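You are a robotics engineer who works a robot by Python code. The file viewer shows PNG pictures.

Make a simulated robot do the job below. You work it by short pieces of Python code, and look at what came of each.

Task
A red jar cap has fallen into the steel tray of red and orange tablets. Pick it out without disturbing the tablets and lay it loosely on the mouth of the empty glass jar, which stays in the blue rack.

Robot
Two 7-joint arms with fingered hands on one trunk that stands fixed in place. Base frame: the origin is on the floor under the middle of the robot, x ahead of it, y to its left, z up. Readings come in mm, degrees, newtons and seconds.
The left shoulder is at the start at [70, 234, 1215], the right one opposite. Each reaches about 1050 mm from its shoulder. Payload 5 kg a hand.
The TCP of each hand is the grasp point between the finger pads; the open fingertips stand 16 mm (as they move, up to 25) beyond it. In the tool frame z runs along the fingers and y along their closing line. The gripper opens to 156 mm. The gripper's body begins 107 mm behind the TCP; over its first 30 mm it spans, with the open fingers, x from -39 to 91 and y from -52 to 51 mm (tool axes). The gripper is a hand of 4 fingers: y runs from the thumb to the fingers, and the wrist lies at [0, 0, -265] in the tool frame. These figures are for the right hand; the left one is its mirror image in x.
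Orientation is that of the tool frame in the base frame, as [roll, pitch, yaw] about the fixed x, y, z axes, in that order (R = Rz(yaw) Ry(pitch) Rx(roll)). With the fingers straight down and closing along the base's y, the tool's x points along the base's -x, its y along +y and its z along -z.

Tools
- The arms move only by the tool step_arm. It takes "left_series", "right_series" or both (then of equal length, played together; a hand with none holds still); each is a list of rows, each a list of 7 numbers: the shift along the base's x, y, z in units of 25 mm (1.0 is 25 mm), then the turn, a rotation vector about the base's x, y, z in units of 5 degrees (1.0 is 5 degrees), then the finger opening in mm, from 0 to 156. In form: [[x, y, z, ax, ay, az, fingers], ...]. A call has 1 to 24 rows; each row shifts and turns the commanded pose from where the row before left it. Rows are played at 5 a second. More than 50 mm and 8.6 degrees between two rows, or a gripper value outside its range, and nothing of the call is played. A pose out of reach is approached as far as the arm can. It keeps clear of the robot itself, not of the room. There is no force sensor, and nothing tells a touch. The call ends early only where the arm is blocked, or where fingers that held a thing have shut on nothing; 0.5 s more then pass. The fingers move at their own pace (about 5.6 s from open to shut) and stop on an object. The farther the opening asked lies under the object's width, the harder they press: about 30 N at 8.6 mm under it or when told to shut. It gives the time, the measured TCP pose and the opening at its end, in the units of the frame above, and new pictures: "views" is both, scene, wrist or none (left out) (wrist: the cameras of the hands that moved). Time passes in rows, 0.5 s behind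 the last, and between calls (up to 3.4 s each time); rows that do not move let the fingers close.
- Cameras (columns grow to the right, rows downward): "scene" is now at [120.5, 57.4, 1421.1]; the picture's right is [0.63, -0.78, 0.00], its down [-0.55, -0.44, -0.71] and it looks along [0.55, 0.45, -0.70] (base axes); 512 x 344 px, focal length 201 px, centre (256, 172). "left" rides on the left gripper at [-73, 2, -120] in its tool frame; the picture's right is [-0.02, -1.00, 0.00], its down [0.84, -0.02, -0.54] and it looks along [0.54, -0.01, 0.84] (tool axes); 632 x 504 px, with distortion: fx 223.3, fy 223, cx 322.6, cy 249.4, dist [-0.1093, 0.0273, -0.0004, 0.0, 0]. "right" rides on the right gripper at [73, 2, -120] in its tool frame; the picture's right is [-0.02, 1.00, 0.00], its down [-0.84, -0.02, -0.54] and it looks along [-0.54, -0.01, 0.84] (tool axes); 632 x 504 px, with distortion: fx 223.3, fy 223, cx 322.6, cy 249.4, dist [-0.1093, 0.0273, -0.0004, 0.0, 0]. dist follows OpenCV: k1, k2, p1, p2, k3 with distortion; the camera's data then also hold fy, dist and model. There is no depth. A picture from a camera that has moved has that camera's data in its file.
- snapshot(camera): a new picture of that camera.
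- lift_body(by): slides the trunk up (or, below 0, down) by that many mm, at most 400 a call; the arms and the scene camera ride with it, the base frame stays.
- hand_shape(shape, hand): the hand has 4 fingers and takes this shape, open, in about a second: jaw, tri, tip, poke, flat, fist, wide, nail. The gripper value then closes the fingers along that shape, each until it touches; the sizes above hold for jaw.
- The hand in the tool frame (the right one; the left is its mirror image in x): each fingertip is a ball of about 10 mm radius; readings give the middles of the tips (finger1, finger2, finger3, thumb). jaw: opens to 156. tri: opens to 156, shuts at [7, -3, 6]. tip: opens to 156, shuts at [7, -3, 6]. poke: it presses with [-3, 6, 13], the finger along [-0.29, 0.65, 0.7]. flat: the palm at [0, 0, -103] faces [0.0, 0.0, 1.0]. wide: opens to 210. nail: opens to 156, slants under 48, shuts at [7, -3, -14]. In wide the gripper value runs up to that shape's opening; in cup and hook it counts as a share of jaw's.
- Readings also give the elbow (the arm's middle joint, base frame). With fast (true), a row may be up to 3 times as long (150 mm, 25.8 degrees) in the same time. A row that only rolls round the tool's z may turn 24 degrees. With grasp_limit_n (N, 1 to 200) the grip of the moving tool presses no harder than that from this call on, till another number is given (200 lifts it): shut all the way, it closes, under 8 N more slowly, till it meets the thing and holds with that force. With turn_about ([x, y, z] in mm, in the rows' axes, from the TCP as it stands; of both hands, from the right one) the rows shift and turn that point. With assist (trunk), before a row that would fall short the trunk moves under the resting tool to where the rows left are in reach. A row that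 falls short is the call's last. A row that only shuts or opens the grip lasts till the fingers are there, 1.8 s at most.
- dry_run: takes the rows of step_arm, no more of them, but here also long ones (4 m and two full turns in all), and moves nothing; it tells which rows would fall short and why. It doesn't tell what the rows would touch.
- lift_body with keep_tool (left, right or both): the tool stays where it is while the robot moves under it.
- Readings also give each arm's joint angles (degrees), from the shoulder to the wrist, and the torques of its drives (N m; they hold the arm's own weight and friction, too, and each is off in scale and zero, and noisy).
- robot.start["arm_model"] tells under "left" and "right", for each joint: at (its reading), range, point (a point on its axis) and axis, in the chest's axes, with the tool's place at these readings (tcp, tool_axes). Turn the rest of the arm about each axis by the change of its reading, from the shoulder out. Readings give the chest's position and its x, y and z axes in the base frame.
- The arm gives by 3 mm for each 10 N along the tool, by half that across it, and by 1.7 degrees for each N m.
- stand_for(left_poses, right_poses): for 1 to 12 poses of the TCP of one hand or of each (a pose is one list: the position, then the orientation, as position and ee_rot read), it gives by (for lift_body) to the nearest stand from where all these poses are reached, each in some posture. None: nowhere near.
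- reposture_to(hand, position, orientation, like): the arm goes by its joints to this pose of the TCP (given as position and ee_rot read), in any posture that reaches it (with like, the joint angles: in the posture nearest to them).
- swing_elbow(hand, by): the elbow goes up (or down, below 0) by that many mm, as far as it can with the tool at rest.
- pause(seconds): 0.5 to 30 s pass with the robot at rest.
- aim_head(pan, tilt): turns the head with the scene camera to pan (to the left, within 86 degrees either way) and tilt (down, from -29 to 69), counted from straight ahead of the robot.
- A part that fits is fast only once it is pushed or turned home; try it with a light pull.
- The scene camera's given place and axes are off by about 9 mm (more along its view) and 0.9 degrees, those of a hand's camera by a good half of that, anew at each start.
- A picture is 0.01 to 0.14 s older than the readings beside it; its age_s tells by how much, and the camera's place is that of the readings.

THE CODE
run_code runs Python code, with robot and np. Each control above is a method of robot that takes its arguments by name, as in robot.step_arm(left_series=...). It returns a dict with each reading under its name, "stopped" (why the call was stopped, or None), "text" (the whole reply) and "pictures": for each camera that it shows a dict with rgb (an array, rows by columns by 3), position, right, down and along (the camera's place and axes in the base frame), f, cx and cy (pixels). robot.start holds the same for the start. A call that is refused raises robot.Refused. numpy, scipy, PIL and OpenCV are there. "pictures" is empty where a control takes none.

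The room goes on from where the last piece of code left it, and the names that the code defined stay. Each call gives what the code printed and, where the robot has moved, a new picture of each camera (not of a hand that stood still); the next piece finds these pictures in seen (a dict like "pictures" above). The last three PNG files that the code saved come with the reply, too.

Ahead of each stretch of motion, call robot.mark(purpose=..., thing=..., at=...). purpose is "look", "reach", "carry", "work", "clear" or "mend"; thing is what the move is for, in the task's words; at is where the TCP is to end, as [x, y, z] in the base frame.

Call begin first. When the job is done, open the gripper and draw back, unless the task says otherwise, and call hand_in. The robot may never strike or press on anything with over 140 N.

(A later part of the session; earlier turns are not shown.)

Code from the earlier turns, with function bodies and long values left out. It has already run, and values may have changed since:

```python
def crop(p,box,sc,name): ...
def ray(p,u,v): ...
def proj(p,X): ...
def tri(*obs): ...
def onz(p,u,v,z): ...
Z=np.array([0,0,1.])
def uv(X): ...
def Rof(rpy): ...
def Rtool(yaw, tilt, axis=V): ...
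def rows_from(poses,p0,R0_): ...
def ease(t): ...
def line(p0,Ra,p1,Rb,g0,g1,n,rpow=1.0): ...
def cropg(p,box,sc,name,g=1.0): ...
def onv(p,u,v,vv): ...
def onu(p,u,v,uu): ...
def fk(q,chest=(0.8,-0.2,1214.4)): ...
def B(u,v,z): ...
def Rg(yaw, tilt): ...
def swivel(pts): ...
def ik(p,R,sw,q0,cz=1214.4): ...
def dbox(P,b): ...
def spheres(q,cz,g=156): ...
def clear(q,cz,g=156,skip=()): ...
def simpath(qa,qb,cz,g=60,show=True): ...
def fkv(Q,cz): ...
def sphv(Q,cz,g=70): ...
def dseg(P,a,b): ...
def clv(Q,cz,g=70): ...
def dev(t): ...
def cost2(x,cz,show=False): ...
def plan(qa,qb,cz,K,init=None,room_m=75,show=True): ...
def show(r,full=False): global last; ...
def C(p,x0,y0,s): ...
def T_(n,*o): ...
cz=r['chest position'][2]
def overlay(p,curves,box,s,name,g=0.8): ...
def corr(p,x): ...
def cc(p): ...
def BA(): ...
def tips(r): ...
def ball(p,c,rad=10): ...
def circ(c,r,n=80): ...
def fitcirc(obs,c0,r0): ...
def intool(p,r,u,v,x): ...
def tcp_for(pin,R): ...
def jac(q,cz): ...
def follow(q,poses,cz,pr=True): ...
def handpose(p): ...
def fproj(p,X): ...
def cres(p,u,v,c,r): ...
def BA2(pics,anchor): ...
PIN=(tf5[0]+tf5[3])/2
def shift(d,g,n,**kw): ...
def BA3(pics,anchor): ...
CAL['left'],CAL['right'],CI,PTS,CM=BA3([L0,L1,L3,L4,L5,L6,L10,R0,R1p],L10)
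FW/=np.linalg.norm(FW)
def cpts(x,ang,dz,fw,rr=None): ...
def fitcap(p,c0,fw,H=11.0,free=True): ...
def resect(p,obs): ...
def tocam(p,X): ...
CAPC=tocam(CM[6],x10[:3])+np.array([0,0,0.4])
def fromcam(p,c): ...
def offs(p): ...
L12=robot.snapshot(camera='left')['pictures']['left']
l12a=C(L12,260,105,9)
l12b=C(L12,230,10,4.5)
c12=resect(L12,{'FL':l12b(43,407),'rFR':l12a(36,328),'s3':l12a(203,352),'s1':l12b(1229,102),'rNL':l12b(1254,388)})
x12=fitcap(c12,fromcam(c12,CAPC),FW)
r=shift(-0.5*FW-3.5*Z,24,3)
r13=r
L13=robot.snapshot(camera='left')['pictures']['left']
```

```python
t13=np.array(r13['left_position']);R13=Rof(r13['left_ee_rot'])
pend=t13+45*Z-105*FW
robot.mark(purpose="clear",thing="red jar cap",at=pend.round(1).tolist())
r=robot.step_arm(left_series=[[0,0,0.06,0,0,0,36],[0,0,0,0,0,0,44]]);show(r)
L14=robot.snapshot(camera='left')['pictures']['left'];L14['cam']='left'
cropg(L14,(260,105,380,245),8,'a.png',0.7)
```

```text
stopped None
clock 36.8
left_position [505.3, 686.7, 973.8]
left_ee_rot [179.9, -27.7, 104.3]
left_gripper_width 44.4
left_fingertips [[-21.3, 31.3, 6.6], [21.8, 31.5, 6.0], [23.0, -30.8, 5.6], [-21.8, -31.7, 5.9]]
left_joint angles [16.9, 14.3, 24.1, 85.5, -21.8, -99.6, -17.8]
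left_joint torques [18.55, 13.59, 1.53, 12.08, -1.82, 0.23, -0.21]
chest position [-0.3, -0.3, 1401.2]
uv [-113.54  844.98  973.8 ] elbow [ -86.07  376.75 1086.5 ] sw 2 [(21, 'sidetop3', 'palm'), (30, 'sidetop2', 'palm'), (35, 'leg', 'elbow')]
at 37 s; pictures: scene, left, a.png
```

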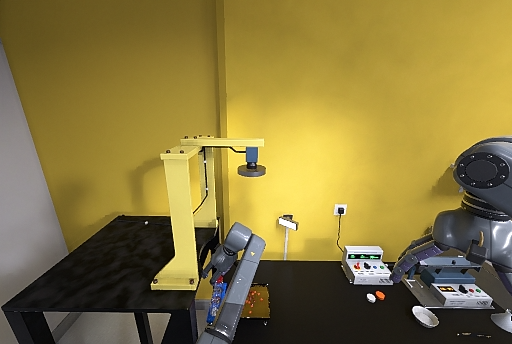

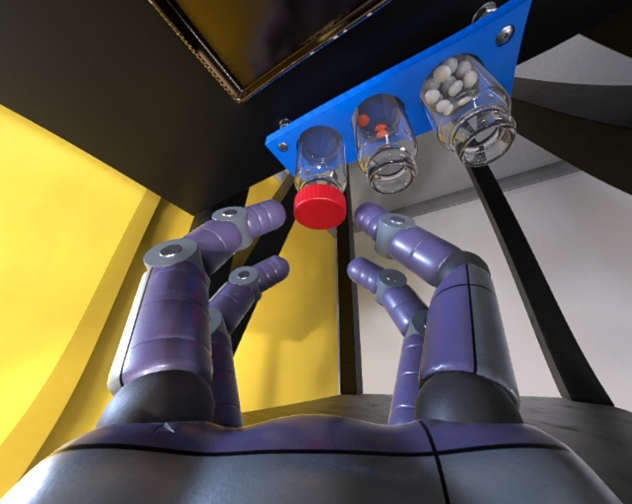

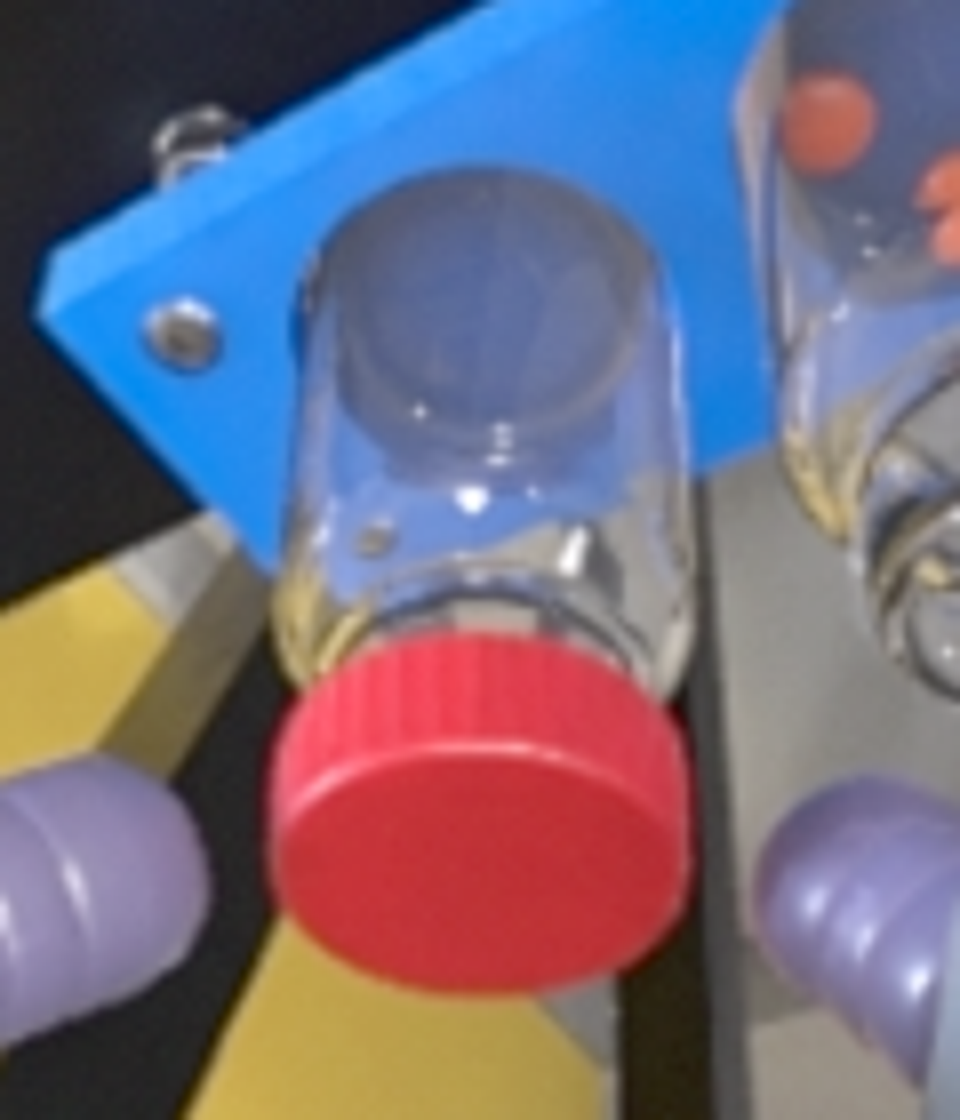

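```python
t14=np.array(last['left_position']);n=14;poses=[]
for i in range(1,n+1):
    up=42*ease(min(1,i/6));back=190*ease(max(0,(i-2)/(n-2)))
    poses.append((t14+up*Z-back*FW,R13,44 if back<60 else 100))
print([uv(p+R.apply(PIN)).round().tolist() for p,R,g in poses[:7]])
follow(last['left_joint angles'],poses,cz)
rows=rows_from(poses,t14,R13);d=robot.dry_run(left_series=rows);print(d['text'])
if 'every row is in reach' in d['text']:
    robot.mark(purpose="clear",thing="red jar cap",at=poses[-1][0].round(1).tolist())
    r=robot.step_arm(left_series=rows);show(r)
    L15=robot.snapshot(camera='left')['pictures']['left'];L15['cam']='left'
    R15=robot.snapshot(camera='right')['pictures']['right'];R15['cam']='right'
    overlay(cc(L15),[([PTS[n]],(0,255,0)) for n in list('ABCDEFGHIJ')+['NL','NR','FR','FL','s1','s3','rFR']],(190,30,450,290),4.5,'a.png',0.7)
    cropg(L15,(285,200,425,290),9,'b.png',0.8)
```

```text
[[-99.0, 836.0, 962.0], [-99.0, 836.0, 969.0], [-96.0, 834.0, 979.0], [-87.0, 829.0, 990.0], [-74.0, 821.0, 997.0], [-57.0, 810.0, 1000.0], [-39.0, 799.0, 1000.0]]
[  18.   15.   24.   87.  -22. -102.  -19.] 2 [(19, 'sidetop3', 'palm'), (28, 'sidetop2', 'palm'), (35, 'leg', 'elbow')]
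[  19.   12.   21.   91.  -24. -106.  -17.] 0 [(64, 'leg', 'elbow'), (64, 'sidetop', 'elbow'), (65, 'sidetop3', 'palm')]
[  18.    7.   16.   94.  -28. -109.  -13.] -2 [(110, 'leg', 'elbow'), (110, 'sidetop', 'elbow'), (126, 'sidetop2', 'palm')]
[  19.    3.   12.   95.  -31. -112.  -10.] -4 [(144, 'ring', 'wrist'), (148, 'leg', 'elbow'), (148, 'sidetop', 'elbow')]
[  19.    2.   10.   95.  -32. -112.   -9.] -5 [(149, 'ring', 'wrist'), (157, 'leg', 'elbow'), (157, 'sidetop', 'elbow')]
every row is in reach
left fingertips at the last pose, as now bent (base frame): [[584.0, 492.0, 1000.0], [575.0, 530.0, 1021.0], [515.0, 515.0, 1021.0], [523.0, 477.0, 1000.0]]
stopped None
clock 40.2
left_position [551.3, 500.9, 1013.4]
left_ee_rot [179.9, -27.7, 104.3]
left_gripper_width 98.0
left_fingertips [[-22.2, 58.9, 5.7], [21.6, 58.9, 5.8], [22.3, -60.1, 6.9], [-23.1, -59.5, 6.2]]
left_joint angles [21.1, -4.9, 16.0, 93.9, -40.4, -108.4, -13.9]
left_joint torques [21.33, 4.09, -2.86, 11.01, -1.82, 0.16, -0.18]
chest position [-0.3, -0.4, 1401.6]
uv [  48.62  743.28 1013.4 ] elbow [  13.8   308.74 1086.4 ] sw -13 [(75, 'tray', 'finger'), (127, 'table', 'finger'), (135, 'sidetop', 'finger')]
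at 40 s; pictures: scene, left, a.png, b.png
```

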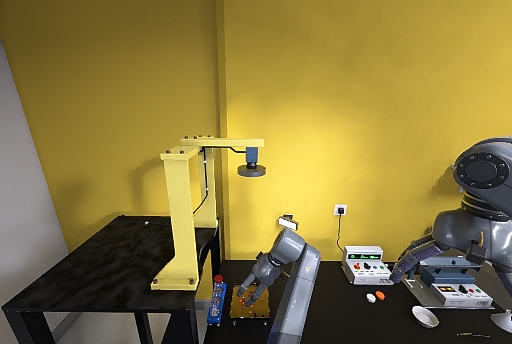

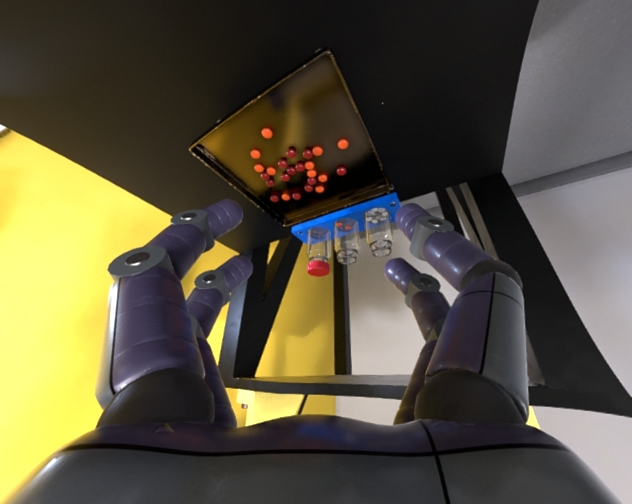

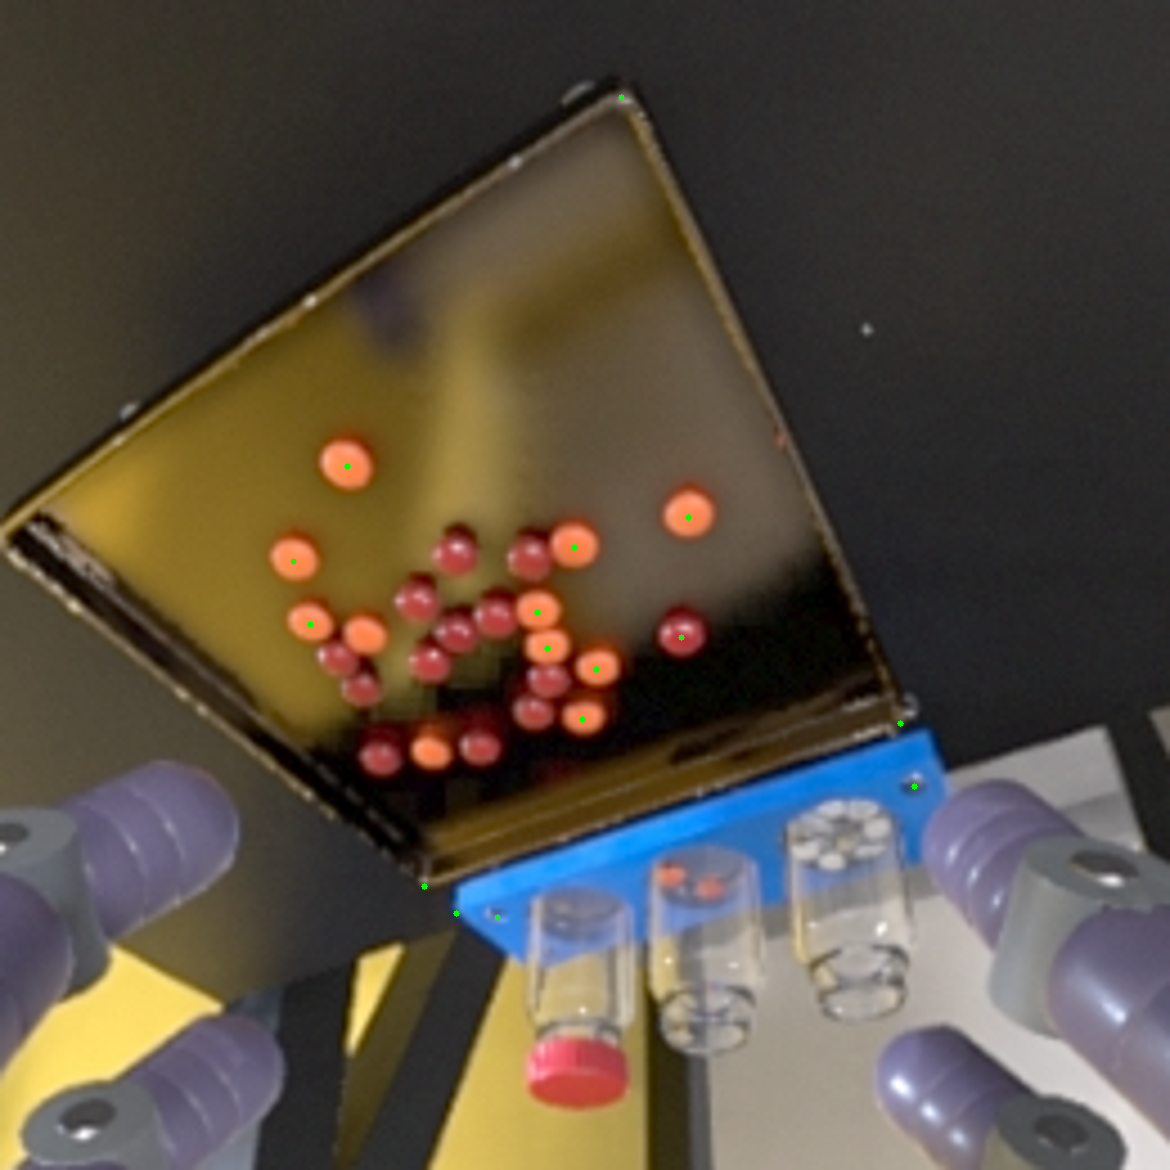

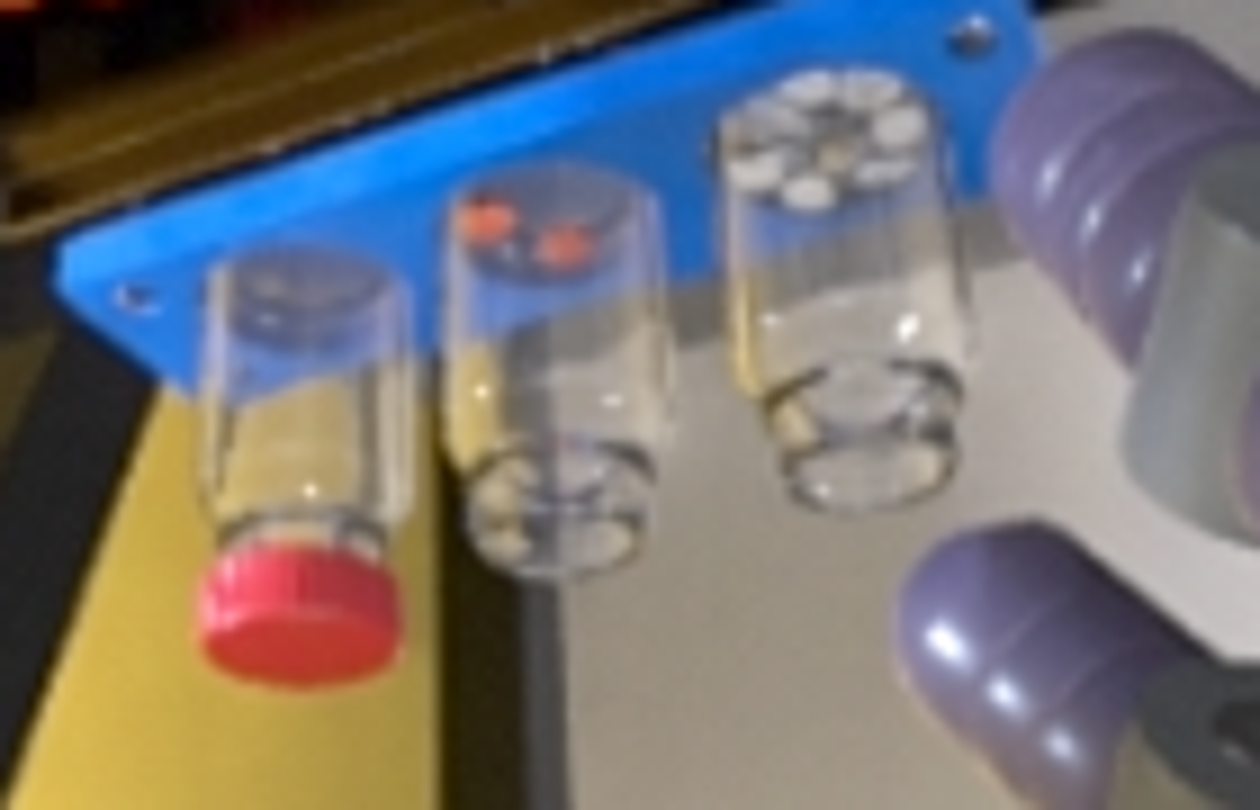

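Request:
hand_in()

```text
Handed in.
```

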